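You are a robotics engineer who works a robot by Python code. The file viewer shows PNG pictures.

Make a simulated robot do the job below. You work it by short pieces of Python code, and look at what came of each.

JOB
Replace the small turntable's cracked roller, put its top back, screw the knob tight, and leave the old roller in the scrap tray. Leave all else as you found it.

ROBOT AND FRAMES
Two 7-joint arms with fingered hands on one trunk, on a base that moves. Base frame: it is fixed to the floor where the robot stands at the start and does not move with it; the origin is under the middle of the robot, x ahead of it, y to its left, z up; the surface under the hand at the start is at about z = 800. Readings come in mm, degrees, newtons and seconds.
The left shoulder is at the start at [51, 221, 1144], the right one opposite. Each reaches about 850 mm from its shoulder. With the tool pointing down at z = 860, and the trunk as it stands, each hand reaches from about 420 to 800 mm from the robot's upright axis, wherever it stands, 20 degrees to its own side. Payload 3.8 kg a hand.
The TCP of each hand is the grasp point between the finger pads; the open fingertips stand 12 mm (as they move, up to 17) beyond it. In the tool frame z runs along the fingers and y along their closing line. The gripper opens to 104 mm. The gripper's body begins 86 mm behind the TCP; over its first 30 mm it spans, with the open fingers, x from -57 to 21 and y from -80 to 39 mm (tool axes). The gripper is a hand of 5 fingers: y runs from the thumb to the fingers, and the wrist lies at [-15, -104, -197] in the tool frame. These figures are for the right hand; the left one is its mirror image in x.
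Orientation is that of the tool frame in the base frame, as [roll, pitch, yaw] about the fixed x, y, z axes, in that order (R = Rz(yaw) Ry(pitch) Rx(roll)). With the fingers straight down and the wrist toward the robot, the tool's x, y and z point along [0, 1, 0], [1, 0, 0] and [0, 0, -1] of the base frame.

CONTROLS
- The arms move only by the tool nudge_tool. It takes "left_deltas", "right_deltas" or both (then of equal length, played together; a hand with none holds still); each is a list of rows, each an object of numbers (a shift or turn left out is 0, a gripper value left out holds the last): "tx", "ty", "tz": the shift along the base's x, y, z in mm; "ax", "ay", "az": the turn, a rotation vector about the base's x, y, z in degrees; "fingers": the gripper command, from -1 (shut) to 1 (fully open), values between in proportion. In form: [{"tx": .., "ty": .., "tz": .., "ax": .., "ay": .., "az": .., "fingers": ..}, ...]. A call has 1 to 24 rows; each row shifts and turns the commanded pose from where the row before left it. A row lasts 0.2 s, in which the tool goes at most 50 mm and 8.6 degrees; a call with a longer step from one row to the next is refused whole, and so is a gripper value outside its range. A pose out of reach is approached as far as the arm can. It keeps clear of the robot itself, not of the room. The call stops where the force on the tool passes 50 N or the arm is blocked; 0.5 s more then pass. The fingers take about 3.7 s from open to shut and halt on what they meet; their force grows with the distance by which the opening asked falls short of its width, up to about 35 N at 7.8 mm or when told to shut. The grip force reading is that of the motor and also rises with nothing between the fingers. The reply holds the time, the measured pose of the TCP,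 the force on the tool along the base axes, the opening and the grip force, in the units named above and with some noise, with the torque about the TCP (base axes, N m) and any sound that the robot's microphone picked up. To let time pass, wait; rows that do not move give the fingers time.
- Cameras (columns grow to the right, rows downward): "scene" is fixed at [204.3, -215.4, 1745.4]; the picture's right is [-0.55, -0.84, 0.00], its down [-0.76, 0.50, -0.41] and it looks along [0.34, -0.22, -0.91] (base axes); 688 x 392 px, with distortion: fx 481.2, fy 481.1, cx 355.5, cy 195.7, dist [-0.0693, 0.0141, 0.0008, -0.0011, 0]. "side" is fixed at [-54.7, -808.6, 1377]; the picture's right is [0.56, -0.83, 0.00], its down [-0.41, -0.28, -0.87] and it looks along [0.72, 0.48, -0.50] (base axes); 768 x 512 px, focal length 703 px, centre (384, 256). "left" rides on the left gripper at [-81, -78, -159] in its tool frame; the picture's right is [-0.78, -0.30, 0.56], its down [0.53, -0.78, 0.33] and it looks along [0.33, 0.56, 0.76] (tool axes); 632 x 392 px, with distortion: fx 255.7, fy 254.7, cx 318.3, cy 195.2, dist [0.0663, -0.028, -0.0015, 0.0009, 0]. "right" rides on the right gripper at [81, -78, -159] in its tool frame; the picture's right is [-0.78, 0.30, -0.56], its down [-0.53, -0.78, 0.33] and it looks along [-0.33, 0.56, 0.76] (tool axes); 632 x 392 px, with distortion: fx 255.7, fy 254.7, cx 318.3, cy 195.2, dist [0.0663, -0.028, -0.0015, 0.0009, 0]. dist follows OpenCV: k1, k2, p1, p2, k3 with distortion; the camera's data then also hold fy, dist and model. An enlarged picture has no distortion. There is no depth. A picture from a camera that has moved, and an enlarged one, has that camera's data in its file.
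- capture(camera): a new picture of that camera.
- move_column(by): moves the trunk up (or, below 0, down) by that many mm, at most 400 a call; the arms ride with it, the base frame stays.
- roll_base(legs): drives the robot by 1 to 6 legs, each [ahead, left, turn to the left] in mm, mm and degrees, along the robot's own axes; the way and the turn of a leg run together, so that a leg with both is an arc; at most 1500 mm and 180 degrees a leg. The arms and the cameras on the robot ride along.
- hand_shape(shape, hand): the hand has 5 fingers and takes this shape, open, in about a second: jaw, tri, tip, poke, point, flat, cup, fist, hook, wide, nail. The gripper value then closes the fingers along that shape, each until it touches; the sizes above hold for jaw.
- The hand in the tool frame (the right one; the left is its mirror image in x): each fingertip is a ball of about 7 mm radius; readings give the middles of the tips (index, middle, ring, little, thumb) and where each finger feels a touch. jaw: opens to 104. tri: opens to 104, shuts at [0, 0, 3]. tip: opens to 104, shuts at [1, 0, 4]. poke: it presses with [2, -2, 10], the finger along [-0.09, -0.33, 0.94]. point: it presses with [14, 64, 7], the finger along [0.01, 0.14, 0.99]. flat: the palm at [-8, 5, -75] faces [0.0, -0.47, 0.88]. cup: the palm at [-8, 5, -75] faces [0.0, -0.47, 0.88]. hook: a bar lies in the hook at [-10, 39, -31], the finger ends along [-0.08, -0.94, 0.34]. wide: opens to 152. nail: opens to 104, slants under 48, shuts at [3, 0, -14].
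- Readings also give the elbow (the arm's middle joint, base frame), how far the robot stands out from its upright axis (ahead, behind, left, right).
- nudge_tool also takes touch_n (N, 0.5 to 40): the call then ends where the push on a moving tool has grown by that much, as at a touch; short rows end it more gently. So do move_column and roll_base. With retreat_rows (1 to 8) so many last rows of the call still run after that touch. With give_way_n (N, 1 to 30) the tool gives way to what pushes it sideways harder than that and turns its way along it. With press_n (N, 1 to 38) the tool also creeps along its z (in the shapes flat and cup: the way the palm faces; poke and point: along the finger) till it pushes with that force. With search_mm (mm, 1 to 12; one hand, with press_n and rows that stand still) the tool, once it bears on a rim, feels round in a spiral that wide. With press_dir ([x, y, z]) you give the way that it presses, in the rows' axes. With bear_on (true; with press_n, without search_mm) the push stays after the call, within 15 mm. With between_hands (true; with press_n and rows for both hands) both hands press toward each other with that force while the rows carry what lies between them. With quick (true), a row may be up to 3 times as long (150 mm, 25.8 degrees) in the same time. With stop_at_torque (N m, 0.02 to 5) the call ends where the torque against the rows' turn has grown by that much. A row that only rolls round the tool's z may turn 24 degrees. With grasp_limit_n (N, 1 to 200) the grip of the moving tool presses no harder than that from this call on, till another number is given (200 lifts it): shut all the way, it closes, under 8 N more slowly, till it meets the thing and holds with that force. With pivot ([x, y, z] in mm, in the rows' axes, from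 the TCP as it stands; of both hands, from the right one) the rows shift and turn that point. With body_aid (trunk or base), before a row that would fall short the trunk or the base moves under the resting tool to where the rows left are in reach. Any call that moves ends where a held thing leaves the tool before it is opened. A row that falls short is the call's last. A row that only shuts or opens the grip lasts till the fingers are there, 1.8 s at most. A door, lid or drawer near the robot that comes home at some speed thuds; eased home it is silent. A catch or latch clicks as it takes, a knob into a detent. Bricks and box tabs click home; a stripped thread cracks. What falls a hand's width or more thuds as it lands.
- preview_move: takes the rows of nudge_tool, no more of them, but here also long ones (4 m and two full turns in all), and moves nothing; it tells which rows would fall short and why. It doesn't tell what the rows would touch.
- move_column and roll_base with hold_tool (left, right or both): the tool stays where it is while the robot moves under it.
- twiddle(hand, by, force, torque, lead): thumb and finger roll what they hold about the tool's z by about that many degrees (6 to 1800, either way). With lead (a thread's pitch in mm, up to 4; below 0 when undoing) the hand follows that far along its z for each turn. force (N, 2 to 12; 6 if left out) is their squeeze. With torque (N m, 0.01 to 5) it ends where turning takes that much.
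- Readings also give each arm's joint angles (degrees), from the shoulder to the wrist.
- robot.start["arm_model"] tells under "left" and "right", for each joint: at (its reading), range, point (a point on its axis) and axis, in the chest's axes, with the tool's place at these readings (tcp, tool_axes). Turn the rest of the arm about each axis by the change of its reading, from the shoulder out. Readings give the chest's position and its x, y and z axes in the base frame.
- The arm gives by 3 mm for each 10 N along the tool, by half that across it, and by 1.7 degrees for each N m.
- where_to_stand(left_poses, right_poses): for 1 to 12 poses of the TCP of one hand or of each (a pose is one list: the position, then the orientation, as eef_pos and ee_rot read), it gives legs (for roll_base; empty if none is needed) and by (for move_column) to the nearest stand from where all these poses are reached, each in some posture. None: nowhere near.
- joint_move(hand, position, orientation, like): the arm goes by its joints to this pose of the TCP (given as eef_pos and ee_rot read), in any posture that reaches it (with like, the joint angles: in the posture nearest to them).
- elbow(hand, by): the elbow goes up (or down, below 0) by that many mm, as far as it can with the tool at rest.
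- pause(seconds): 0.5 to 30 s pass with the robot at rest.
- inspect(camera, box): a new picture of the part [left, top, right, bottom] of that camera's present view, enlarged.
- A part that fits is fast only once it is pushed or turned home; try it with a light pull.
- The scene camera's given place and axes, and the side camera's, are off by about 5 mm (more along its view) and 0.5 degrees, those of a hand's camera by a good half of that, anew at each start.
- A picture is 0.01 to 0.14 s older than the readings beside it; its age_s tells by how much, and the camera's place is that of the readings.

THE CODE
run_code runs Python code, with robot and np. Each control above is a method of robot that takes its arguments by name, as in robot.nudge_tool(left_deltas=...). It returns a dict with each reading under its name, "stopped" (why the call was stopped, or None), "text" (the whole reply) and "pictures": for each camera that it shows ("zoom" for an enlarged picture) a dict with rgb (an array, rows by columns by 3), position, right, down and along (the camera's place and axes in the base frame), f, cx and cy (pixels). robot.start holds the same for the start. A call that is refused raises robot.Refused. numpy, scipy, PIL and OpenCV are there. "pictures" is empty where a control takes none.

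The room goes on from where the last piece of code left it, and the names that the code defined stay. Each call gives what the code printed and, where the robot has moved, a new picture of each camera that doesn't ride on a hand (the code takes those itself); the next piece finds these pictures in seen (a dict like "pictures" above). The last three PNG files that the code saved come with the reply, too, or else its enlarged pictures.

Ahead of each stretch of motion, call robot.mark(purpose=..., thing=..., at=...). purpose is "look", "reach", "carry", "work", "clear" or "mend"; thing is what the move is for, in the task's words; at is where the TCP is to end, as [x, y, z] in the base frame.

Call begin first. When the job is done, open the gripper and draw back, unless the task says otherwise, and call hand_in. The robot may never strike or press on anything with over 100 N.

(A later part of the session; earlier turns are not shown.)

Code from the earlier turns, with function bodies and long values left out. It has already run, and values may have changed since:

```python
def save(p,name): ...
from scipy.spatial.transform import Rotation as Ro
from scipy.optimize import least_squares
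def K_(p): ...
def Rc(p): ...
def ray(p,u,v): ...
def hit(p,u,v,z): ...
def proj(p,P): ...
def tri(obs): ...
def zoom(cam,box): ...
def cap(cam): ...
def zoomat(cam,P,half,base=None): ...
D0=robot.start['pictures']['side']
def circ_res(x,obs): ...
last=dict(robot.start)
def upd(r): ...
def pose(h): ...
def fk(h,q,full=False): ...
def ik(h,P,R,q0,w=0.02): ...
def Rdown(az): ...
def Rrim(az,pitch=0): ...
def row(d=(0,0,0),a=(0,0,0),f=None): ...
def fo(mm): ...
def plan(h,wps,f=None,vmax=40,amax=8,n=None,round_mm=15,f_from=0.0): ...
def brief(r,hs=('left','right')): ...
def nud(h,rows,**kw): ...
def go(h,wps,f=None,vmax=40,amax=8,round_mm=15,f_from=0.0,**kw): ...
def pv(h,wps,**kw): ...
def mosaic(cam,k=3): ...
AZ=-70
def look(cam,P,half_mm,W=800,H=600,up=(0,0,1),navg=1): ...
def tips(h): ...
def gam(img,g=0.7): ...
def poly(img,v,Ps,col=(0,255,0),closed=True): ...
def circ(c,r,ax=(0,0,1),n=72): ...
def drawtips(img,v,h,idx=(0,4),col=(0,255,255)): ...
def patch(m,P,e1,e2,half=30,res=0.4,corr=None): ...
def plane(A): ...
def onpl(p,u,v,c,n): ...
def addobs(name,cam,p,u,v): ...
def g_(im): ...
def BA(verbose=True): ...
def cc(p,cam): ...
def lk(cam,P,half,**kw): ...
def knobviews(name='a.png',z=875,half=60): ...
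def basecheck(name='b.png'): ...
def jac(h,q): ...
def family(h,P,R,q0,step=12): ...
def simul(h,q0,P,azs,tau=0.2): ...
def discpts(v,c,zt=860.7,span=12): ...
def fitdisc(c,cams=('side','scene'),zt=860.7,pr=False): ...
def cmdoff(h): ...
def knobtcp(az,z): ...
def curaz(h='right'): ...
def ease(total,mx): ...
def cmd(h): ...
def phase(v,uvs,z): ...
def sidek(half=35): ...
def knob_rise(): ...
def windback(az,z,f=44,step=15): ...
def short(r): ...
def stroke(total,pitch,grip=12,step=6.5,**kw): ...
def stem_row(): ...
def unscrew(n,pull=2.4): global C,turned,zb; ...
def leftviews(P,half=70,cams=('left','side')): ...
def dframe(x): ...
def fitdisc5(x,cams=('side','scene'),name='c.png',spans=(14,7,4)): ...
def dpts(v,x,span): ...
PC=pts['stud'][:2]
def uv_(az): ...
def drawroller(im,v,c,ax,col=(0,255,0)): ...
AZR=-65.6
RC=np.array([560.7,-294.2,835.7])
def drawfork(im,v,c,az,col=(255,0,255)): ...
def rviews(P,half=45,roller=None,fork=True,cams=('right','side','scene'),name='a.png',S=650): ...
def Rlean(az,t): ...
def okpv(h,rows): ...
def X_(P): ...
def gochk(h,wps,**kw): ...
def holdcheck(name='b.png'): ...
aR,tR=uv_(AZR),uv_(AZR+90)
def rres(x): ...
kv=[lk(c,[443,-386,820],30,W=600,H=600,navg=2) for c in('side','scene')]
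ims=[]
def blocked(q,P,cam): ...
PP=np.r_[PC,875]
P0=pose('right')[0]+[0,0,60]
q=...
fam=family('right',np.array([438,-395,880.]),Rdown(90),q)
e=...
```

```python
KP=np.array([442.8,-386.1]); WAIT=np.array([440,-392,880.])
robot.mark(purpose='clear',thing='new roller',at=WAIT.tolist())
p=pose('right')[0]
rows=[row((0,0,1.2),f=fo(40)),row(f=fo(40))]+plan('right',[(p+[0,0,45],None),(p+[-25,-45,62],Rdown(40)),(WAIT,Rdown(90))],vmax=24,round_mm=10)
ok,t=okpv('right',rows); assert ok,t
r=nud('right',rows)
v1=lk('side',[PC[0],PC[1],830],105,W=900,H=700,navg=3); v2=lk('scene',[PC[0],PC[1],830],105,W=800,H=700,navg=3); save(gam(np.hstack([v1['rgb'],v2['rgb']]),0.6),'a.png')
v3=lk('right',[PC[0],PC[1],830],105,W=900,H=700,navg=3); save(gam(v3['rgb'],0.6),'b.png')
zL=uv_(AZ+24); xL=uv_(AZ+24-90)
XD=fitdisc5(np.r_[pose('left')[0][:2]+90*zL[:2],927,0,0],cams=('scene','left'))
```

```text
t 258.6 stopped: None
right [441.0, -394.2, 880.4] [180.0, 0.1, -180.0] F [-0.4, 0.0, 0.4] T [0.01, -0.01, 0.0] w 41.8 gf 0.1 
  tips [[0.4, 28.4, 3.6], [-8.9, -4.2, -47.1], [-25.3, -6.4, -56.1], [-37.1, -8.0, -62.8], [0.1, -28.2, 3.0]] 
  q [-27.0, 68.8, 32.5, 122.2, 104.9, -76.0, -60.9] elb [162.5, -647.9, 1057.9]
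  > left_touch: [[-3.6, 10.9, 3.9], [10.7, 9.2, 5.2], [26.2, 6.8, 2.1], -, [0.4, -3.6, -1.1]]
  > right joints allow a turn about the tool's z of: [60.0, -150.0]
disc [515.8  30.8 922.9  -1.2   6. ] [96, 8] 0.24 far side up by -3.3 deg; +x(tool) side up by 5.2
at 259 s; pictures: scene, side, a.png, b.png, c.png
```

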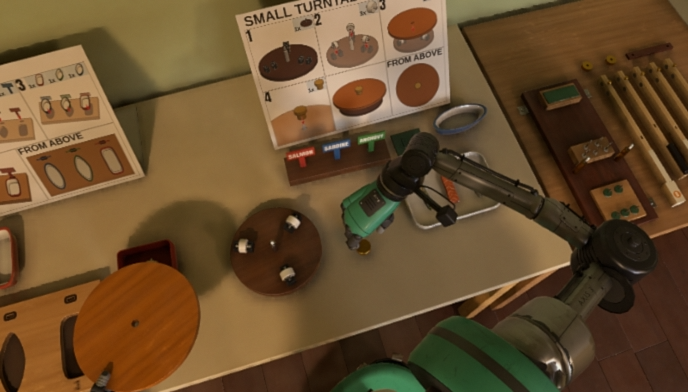

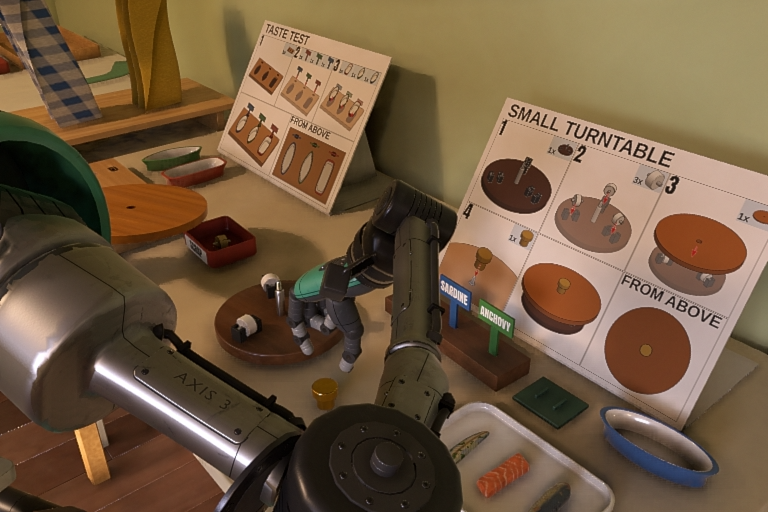

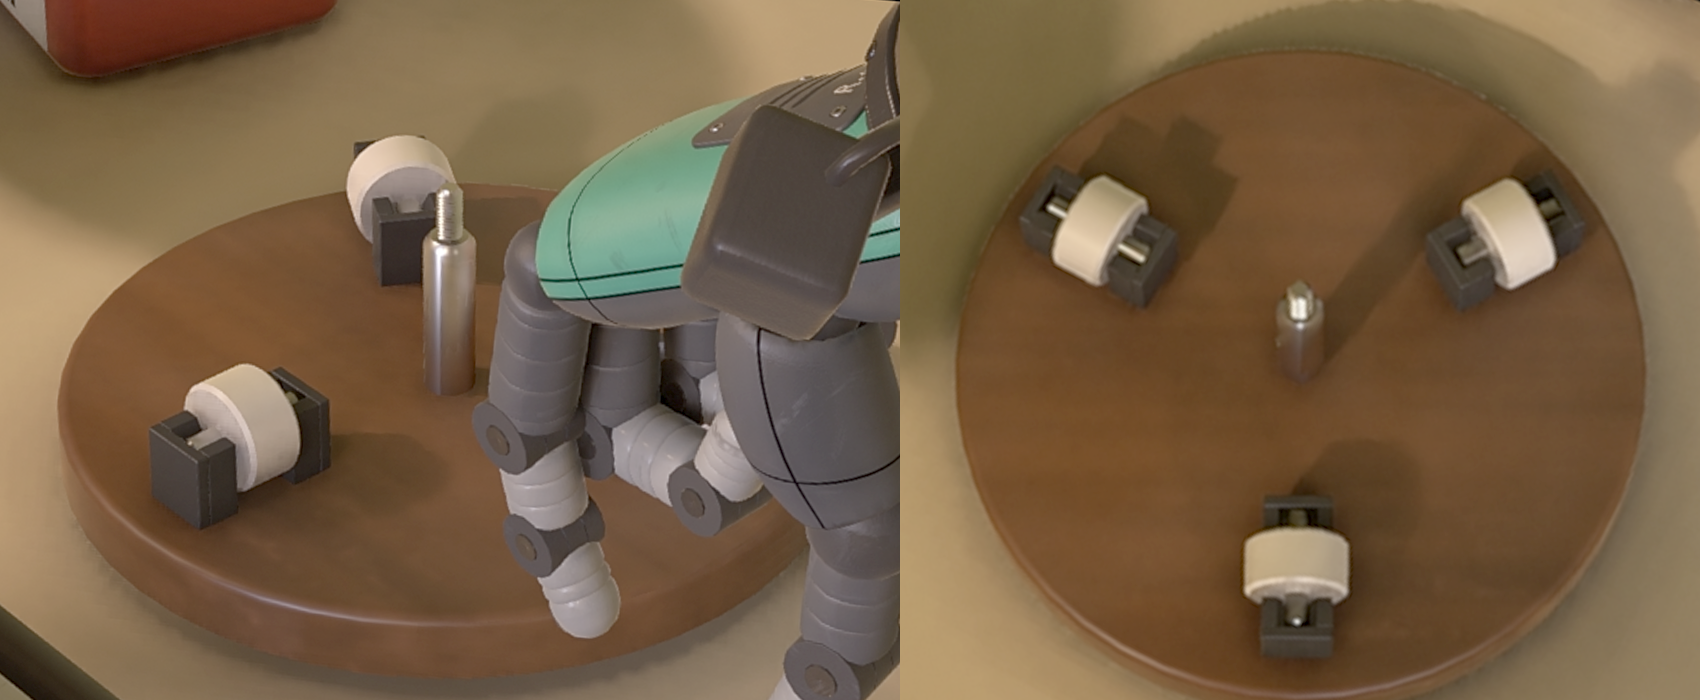

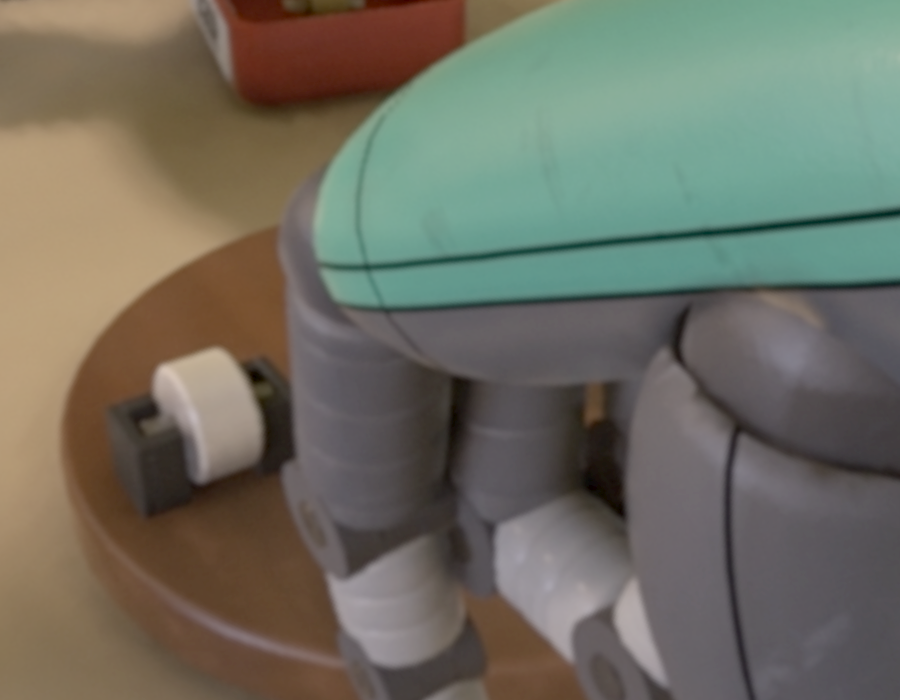

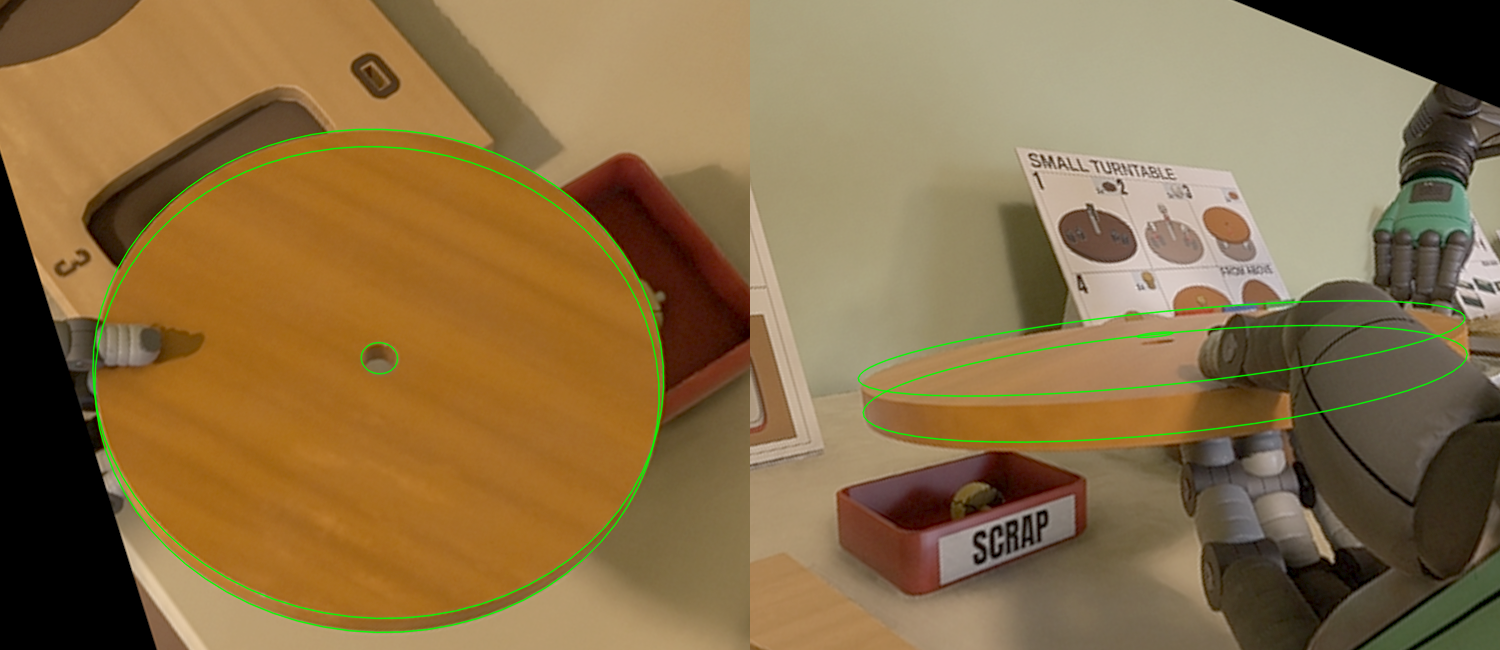

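```python
vl=lk('left',np.r_[pose('left')[0][:2]+90*zL[:2],927],145,W=750,H=650); vsn=lk('scene',XD[:3],145,W=750,H=650)
def fitman(x,Q,wts=None):
    O=np.array([q[0] for q in Q]); D=np.array([q[1] for q in Q]); dz=np.array([q[2] for q in Q]); th=np.linspace(0,2*np.pi,1440)
    def res(x):
        c,R=dframe(x); ring=109.7*(np.outer(np.cos(th),R[:,0])+np.outer(np.sin(th),R[:,1])); n=R[:,2]; out=[]
        for o,d,z in zip(O,D,dz):
            X=c+z*n+ring-o; m=np.linalg.norm(np.cross(X,d),axis=1).min(); h=o+d*((c+z*n-o)@n)/(d@n)
            out.append(m*(1 if np.linalg.norm(h-c-z*n)>109.7 else -1))
        return np.array(out)
    g=least_squares(res,x,loss='soft_l1',f_scale=0.7,diff_step=None,x_scale=1.0); return g.x,np.median(abs(g.fun))
Q=dpts(vsn,XD,4)[::3]+[(*ray(vl,u,v),0) for u,v in[(113,390),(150,402),(250,405),(350,403),(450,394),(530,386),(200,352),(310,327),(400,317),(690,311),(718,328)]]+[(*ray(vl,u,v),-12) for u,v in[(150,441),(250,451),(350,449),(530,431)]]
XD,e=fitman(XD,Q); print(XD,e)
p,Rl=pose('left'); off=XD[:3]-p; yaw=-70-np.degrees(np.arctan2(off[1],off[0]))
dR=Ro.from_euler('z',yaw,degrees=True)*Ro.from_rotvec(-0.85*np.radians([XD[3],XD[4],0]))
T=np.r_[PC,898]-dR.apply(off); print(yaw,T,(dR*Rl).as_euler('xyz',degrees=True))
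robot.mark(purpose='carry',thing="turntable's top",at=[T[0],T[1],861])
gochk('left',[(np.r_[T[:2]+[-3,18],920],dR*Rl),(T,None)],vmax=20,round_mm=8)
zL=uv_(-70); xL=uv_(-160)
XD=fitdisc5(np.r_[PC,898,0,0])
vl=lk('left',np.r_[PC,872],60,W=900,H=650,navg=2); im=gam(vl['rgb'],0.55); poly(im,vl,circ(np.r_[PC,874.5],3)); poly(im,vl,circ(XD[:3],7)); save(im,'b.png')
```

```text
[516.7  31.6 920.2  -1.2   5.7] 0.285875187758181
-17.075621083985425 [ 504.2 -151.9  896.4] [ -73.9    4.3 -152.9]
t 262.1 stopped: None
left [501.2, -152.0, 893.4] [-73.9, 4.2, -153.0] F [0.4, -0.7, -3.6] T [0.26, 0.08, -0.02] w 13.3 gf 35.9 
  tips [[-3.4, 13.9, 2.9], [10.8, 14.3, 2.5], [28.0, 11.7, -0.1], [42.2, 12.6, -11.8], [0.4, -7.8, 1.3]] 
  q [18.0, 21.5, -33.2, 110.6, 68.0, -49.6, 130.1] elb [92.8, 168.6, 876.3]
  > left_touch: [[-4.0, 10.7, 3.8], [9.9, 10.1, 6.6], [27.0, 7.1, 2.2], -, [1.1, -3.8, -0.4]]
  > left joints allow a turn about the tool's z of: [360.0, -120.0]
disc [ 530.2 -237.9  895.9   -0.2    1.1] [72, 118] 0.26 far side up by -0.2 deg; +x(tool) side up by 1.2
at 262 s; pictures: scene, side, c.png, b.png
```

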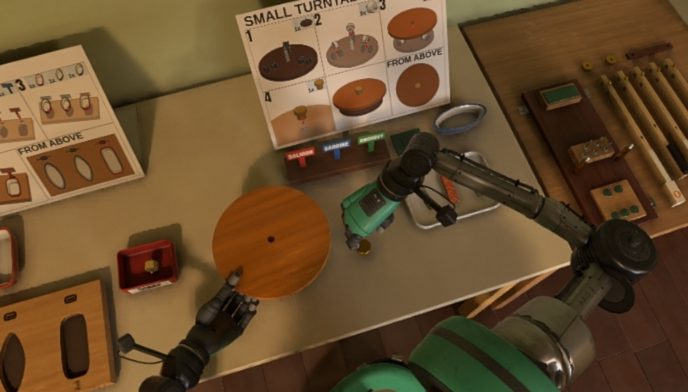

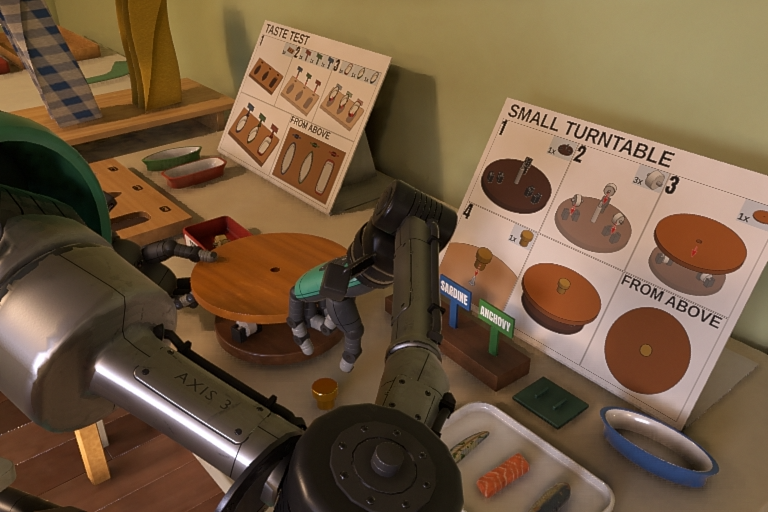

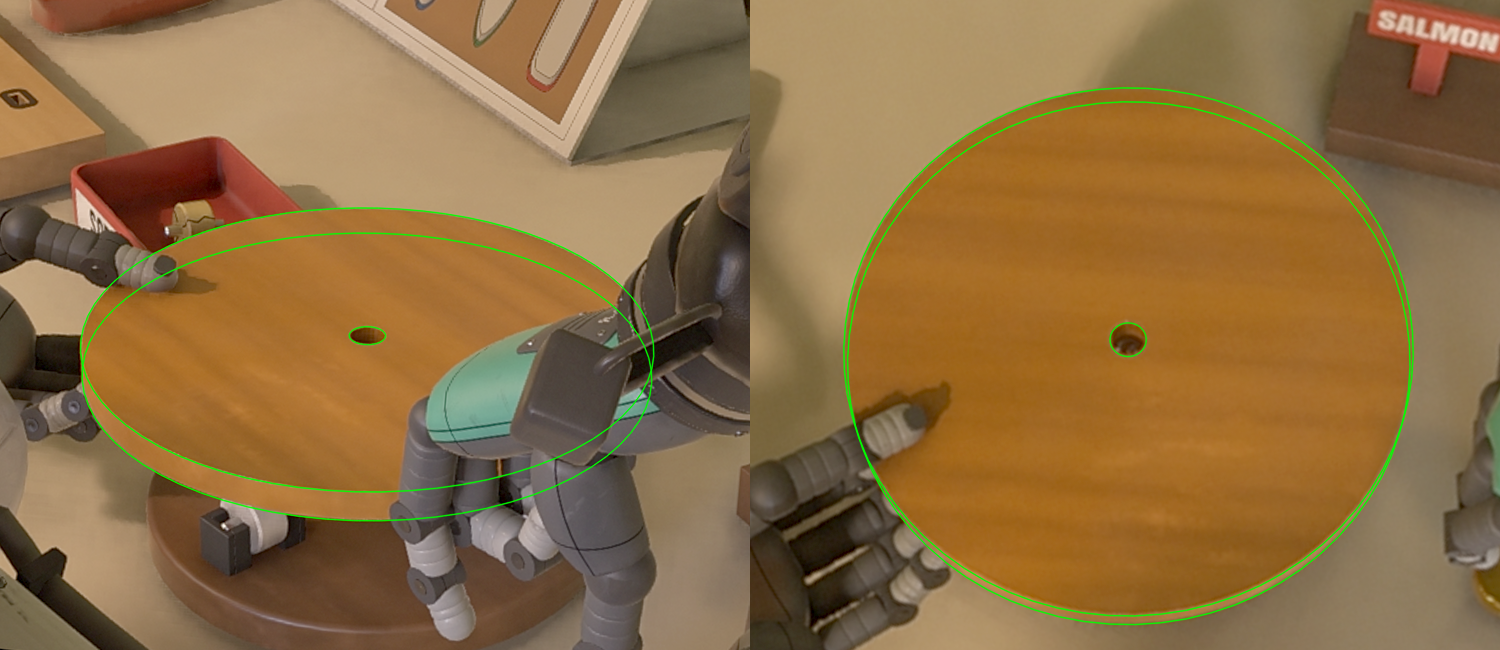

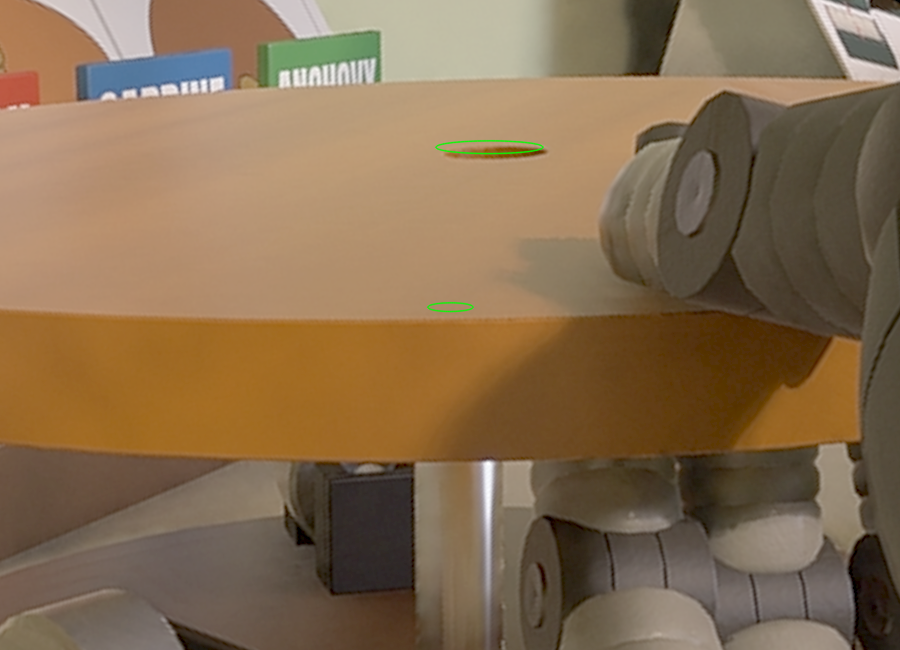

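```python
d=np.r_[PC-[0.1,-0.1]-XD[:2],0]; piv=XD[:3]-[0,0,6]-pose('left')[0]
rows=[row(d*0.5+[0,0,-1.5],-xL*0.5),row(d*0.5+[0,0,-2.5],-xL*0.7)]+[row((0,0,-2.8),-xL*0.56)]*5
r=nud('left',rows,pivot=piv.tolist(),touch_n=2)
XD=fitdisc5(np.r_[PC,878,3.8,1.4])
vl=lk('left',np.r_[PC,860],70,W=900,H=650,navg=2); im=gam(vl['rgb'],0.55); poly(im,vl,circ(np.r_[PC,874.5],3)); poly(im,vl,circ(XD[:3],7))
v2=lk('scene',np.r_[PC,875],25,W=650,H=650,navg=2); im2=gam(v2['rgb'],0.55); poly(im2,v2,circ(np.r_[PC,874.5],3)); poly(im2,v2,circ(np.r_[PC,XD[2]],7)); save(np.hstack([im,im2]),'b.png')
```

```text
t 264.1 stopped: None
left [510.2, -151.5, 883.7] [-77.6, 4.8, -153.0] F [-0.4, -0.3, -2.2] T [0.24, 0.09, -0.01] w 13.3 gf 34.8 
  tips [[-4.0, 13.8, 1.8], [10.8, 14.3, 2.5], [28.0, 11.7, -0.1], [42.2, 12.6, -11.8], [0.4, -7.8, 1.3]] 
  q [20.4, 21.2, -34.3, 109.2, 64.6, -51.8, 132.7] elb [100.7, 171.2, 877.3]
  > left_touch: [[-4.5, 10.7, 2.9], [10.7, 10.2, 4.7], [27.1, 7.6, 2.4], -, [0.9, -3.9, -1.3]]
  > left joints allow a turn about the tool's z of: [360.0, -120.0]
disc [ 538.2 -237.9  880.6    3.1    2.1] [64, 116] 0.33 far side up by -3.6 deg; +x(tool) side up by 1.0
at 264 s; pictures: scene, side, c.png, b.png
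```

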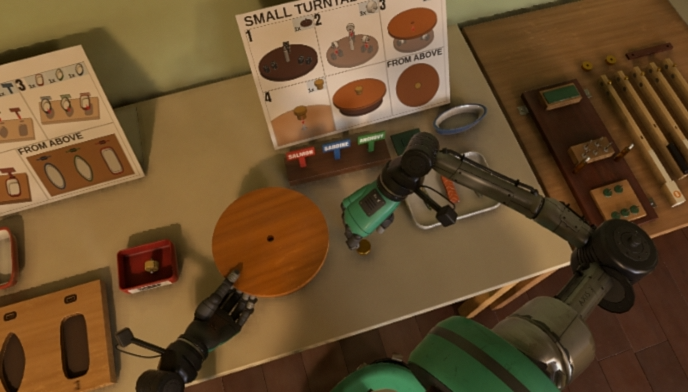

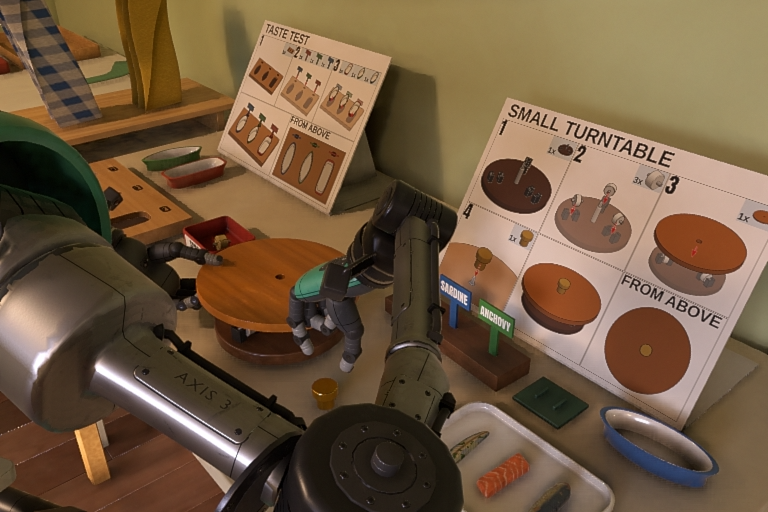

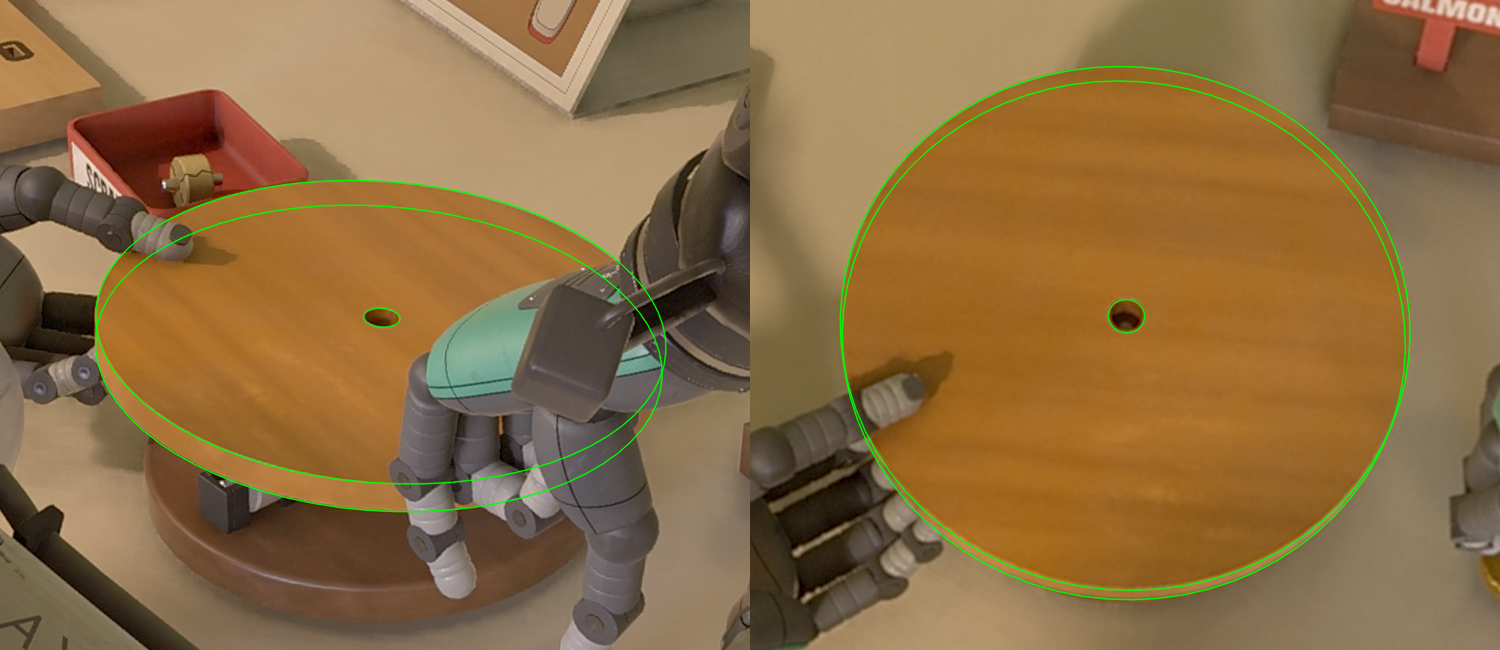

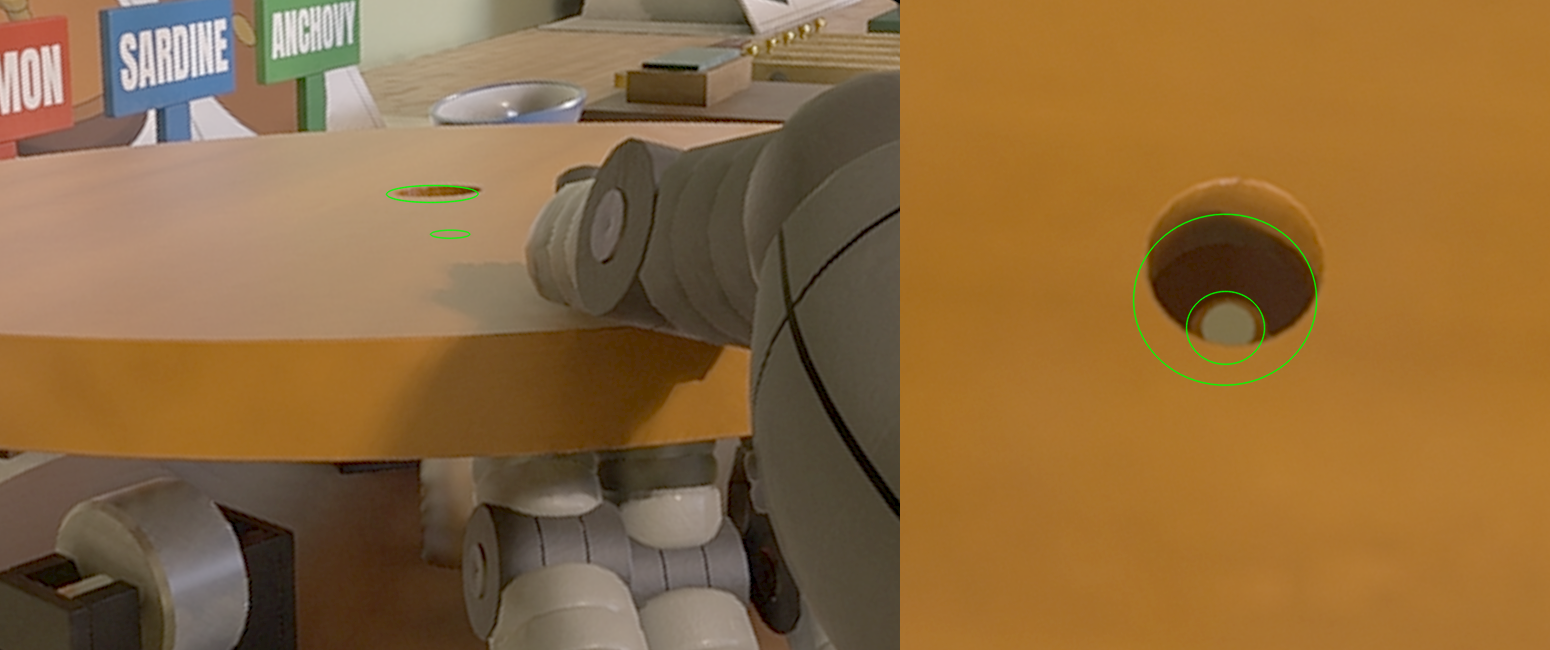

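```python
print(cmdoff('left'))
piv=XD[:3]-[0,0,6]-pose('left')[0]
rows=[row((-1.2,0,-1.0)),row((-0.8,0,-1.5))]+[row((0,0,-2.1),-xL*0.2)]*5
r=nud('left',rows,pivot=piv.tolist(),touch_n=3)
XD=fitdisc5(np.r_[PC,868,4,2])
def holeviews():
    vl=lk('left',np.r_[PC,855],80,W=900,H=650,navg=2); im=gam(vl['rgb'],0.55)
    v2=lk('scene',np.r_[PC,870],25,W=650,H=650,navg=2); im2=gam(v2['rgb'],0.55); poly(im2,v2,circ(np.r_[PC,874.5],3)); poly(im2,v2,circ(np.r_[PC,XD[2]],7)); save(np.hstack([im,im2]),'b.png')
holeviews()
```

```text
[-0.4  0.2  1.3]
t 266.0 stopped: None
left [507.3, -152.9, 874.1] [-78.6, 4.8, -152.7] F [-0.4, 0.0, -1.6] T [0.2, 0.11, -0.05] w 13.4 gf 34.6 
  tips [[-8.4, 15.5, 2.8], [11.4, 15.4, 3.6], [27.7, 14.5, 1.1], [42.2, 12.6, -11.8], [-1.2, -7.0, 0.2]] 
  q [19.7, 21.2, -34.9, 109.0, 63.1, -51.6, 133.1] elb [102.0, 170.4, 876.5]
  > left_touch: [[-7.8, 11.4, 3.0], [12.8, 10.5, 4.3], [28.5, 9.5, 1.7], [42.0, 7.3, -10.9], [-0.9, -2.8, -1.0]]
  > left joints allow a turn about the tool's z of: [360.0, -120.0]
disc [ 538.5 -237.6  874.3    1.7   -3.4] [69, 117] 0.29 far side up by -0.5 deg; +x(tool) side up by -3.8
at 266 s; pictures: scene, side, c.png, b.png
```

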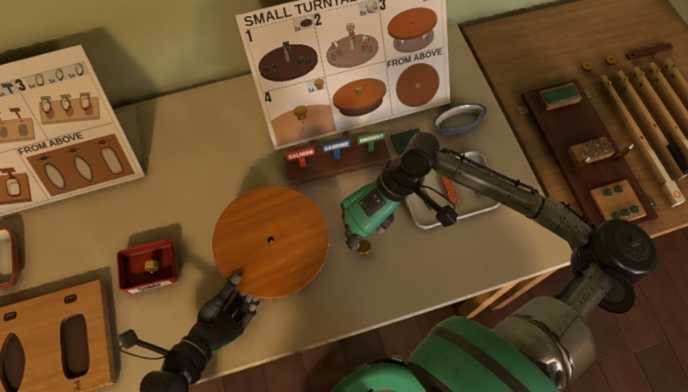

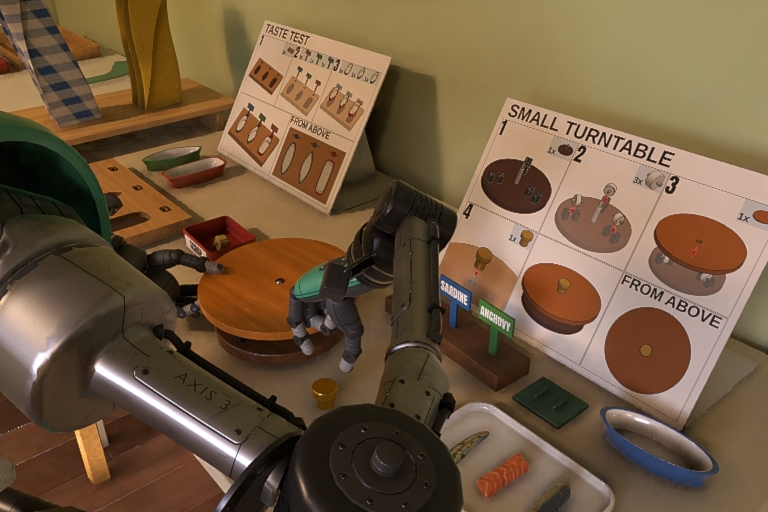

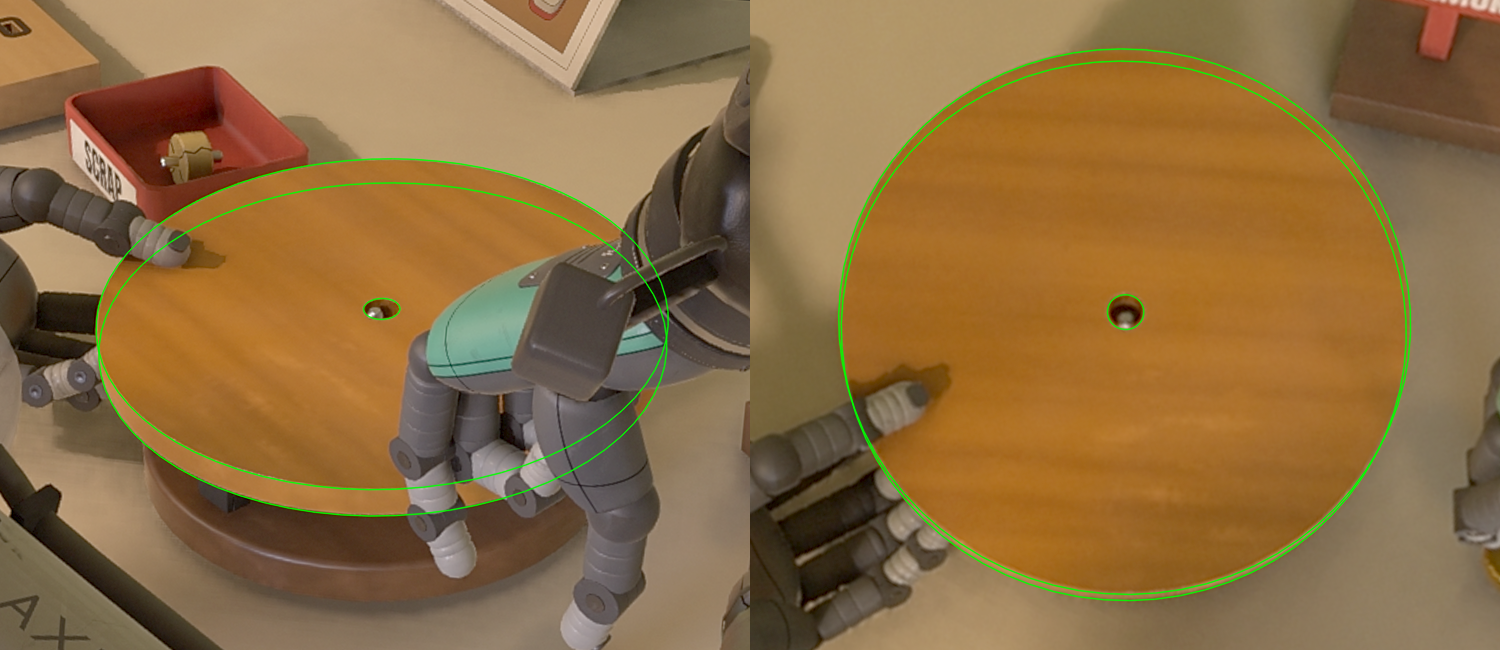

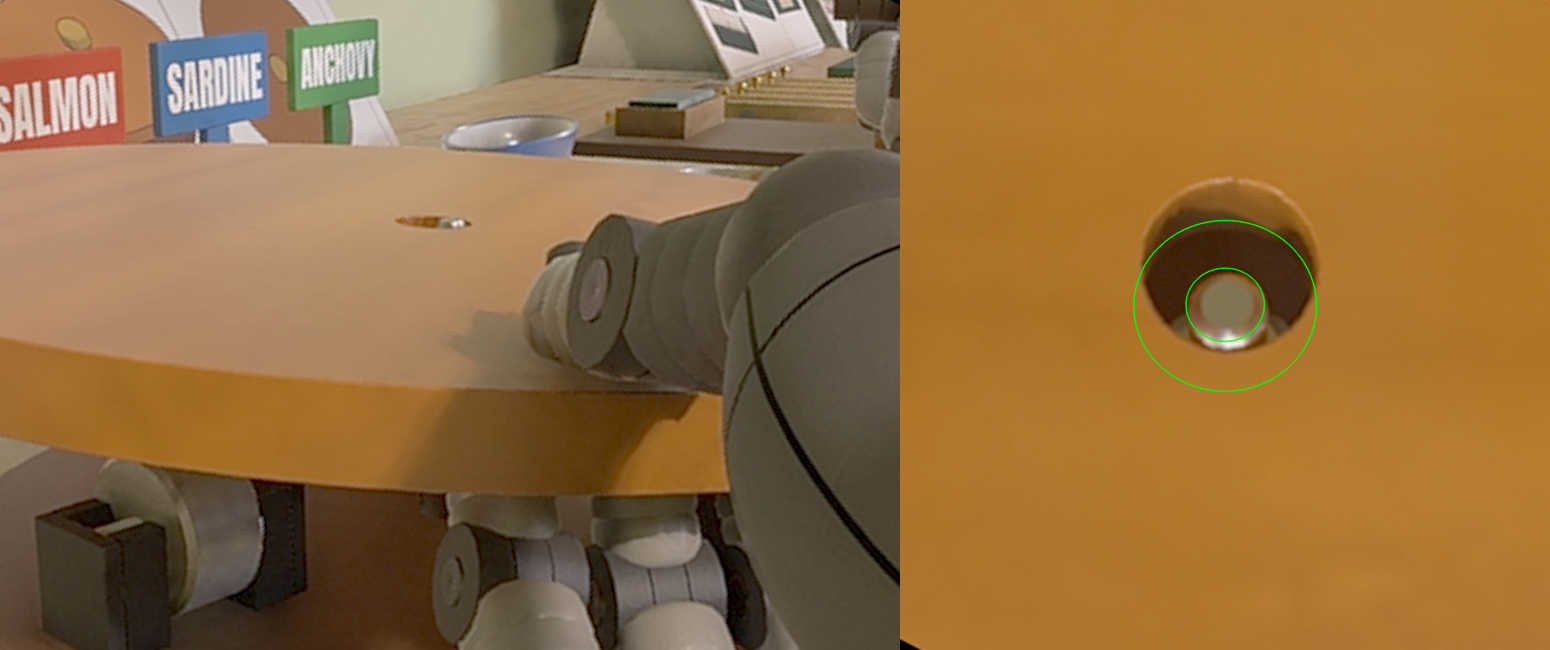

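```python
piv=XD[:3]-[0,0,12]-pose('left')[0]
rows=[row((-0.9,0.05,0),-zL*0.9)]*4+[row(),row()]
r=nud('left',rows,pivot=piv.tolist(),touch_n=5)
XD=fitdisc5(np.r_[PC,870,3,0]); holeviews()
```

```text
t 267.5 stopped: None
left [503.3, -151.8, 872.9] [-79.2, 1.4, -153.2] F [1.5, -1.4, -3.4] T [0.23, 0.09, 0.05] w 13.0 gf 35.2 
  tips [[-6.0, 13.8, 4.3], [10.7, 15.7, 3.0], [28.5, 13.0, 0.0], [42.1, 12.5, -12.4], [-0.9, -7.5, 0.0]] 
  q [19.9, 21.3, -34.4, 109.0, 64.7, -53.6, 135.1] elb [101.3, 168.8, 876.9]
  > left_mean force: [1.49, -0.98, -3.23]
  > left_touch: [[-6.8, 10.7, 4.4], [11.3, 10.6, 3.8], [27.9, 7.3, 1.6], -, [0.3, -2.8, -2.0]]
  > right_mean force: [0.11, -0.13, 0.19]
  > left joints allow a turn about the tool's z of: [360.0, -120.0]
disc [ 535.5 -237.2  868.7    3.2    2.9] [66, 116] 0.32 far side up by -4.0 deg; +x(tool) side up by 1.6
at 267 s; pictures: scene, side, c.png, b.png
```

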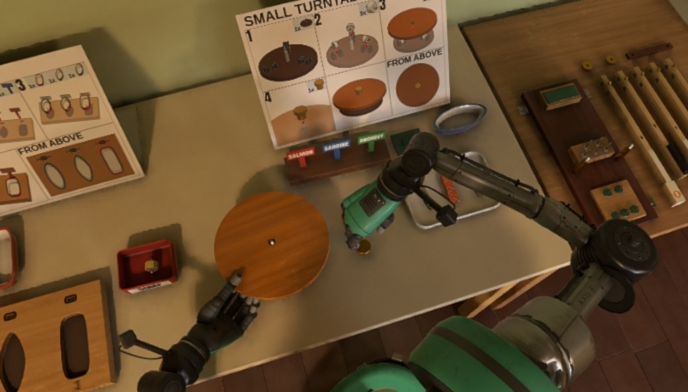

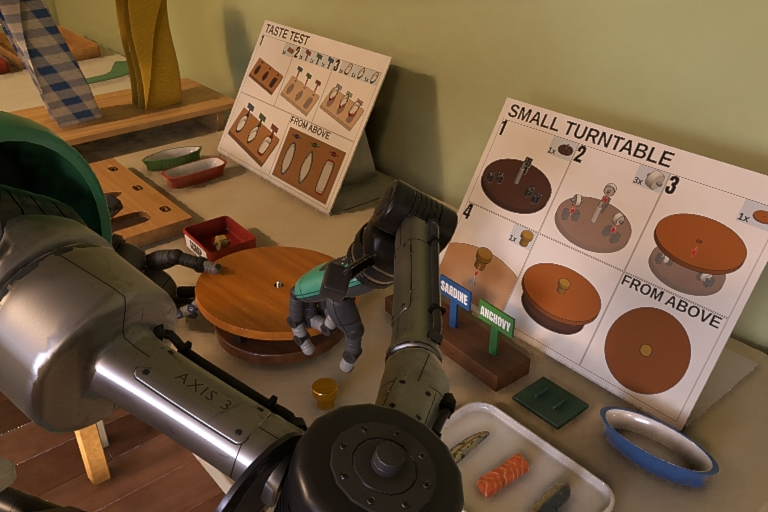

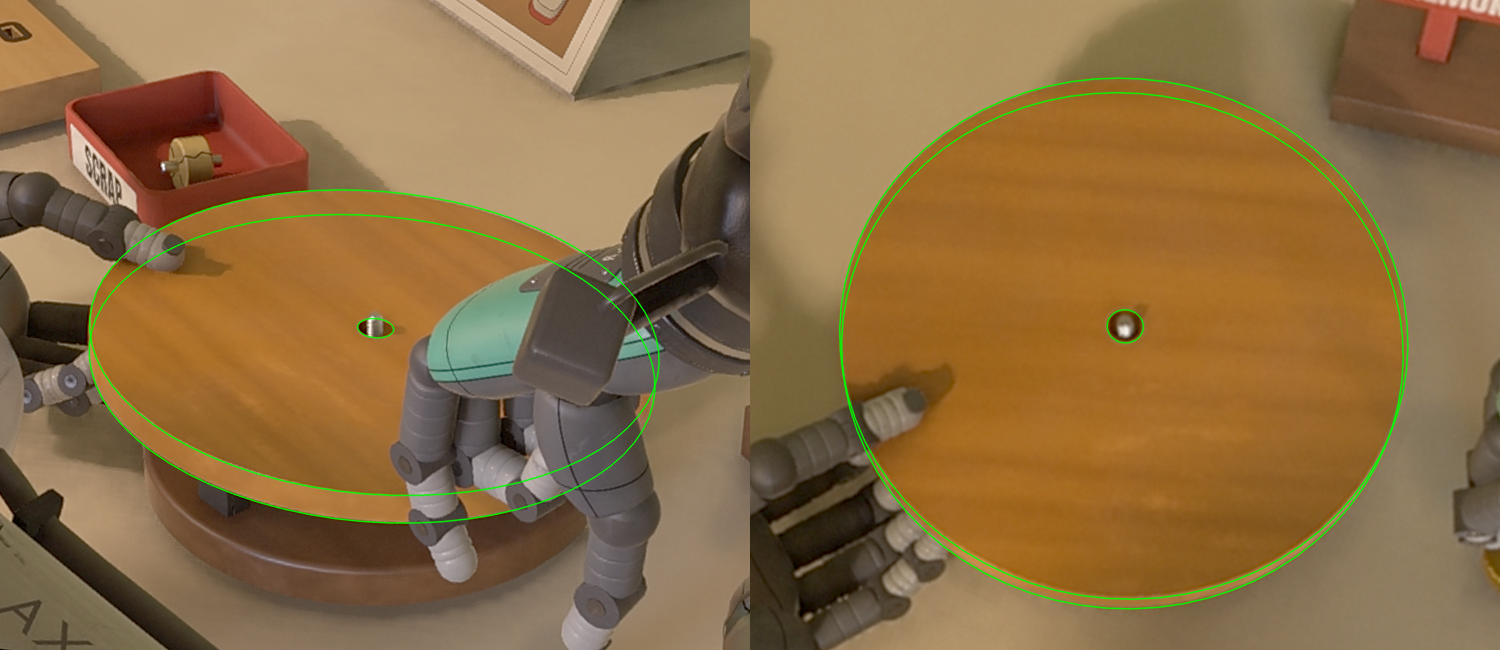

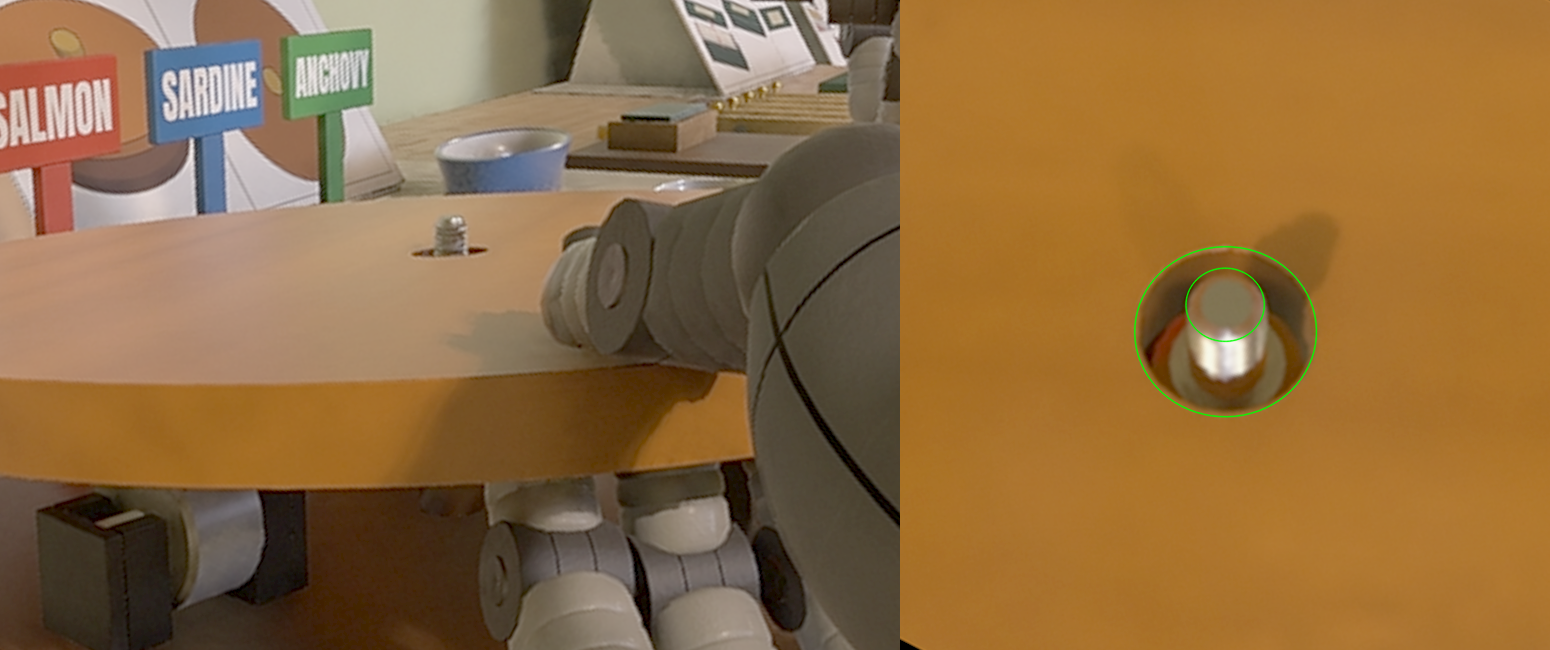

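```python
xh=uv_(-153); zh=uv_(-63)
rows=[row(zh*0.4+[0,0,-1.8],-xh*0.3)]*2+[row(zh*0.25+[0,0,-1.55],-xh*1.4-zh*0.1)]*7+[row(),row()]
r=nud('left',rows,touch_n=8)
XD=fitdisc5(np.r_[PC,861,0,0]); holeviews()
```

```text
t 269.8 stopped: None
left [504.9, -153.0, 858.5] [-89.1, 1.1, -153.3] F [0.1, 1.6, 1.1] T [0.02, -0.21, 0.02] w 13.5 gf 35.2 
  tips [[-2.5, 14.1, 2.5], [11.6, 15.6, 4.0], [28.5, 14.1, 1.0], [41.0, 14.2, -12.4], [1.1, -5.4, -0.4]] 
  q [24.4, 20.9, -37.4, 109.5, 56.0, -61.7, 144.8] elb [122.3, 172.9, 883.4]
  > left_mean force: [-0.42, 1.38, 1.67]
  > left_touch: [[-2.6, 9.1, 2.8], [10.7, 10.5, 3.6], [27.9, 9.5, 0.9], [40.9, 9.6, -12.7], [1.1, -1.8, 0.3]]
  > right_mean force: [-0.22, -0.11, 0.39]
  > left joints allow a turn about the tool's z of: [360.0, -70.0]
disc [ 535.3 -237.7  862.5   -1.6    0.3] [70, 118] 0.34 far side up by 1.4 deg; +x(tool) side up by 0.9
at 270 s; pictures: scene, side, c.png, b.png
```

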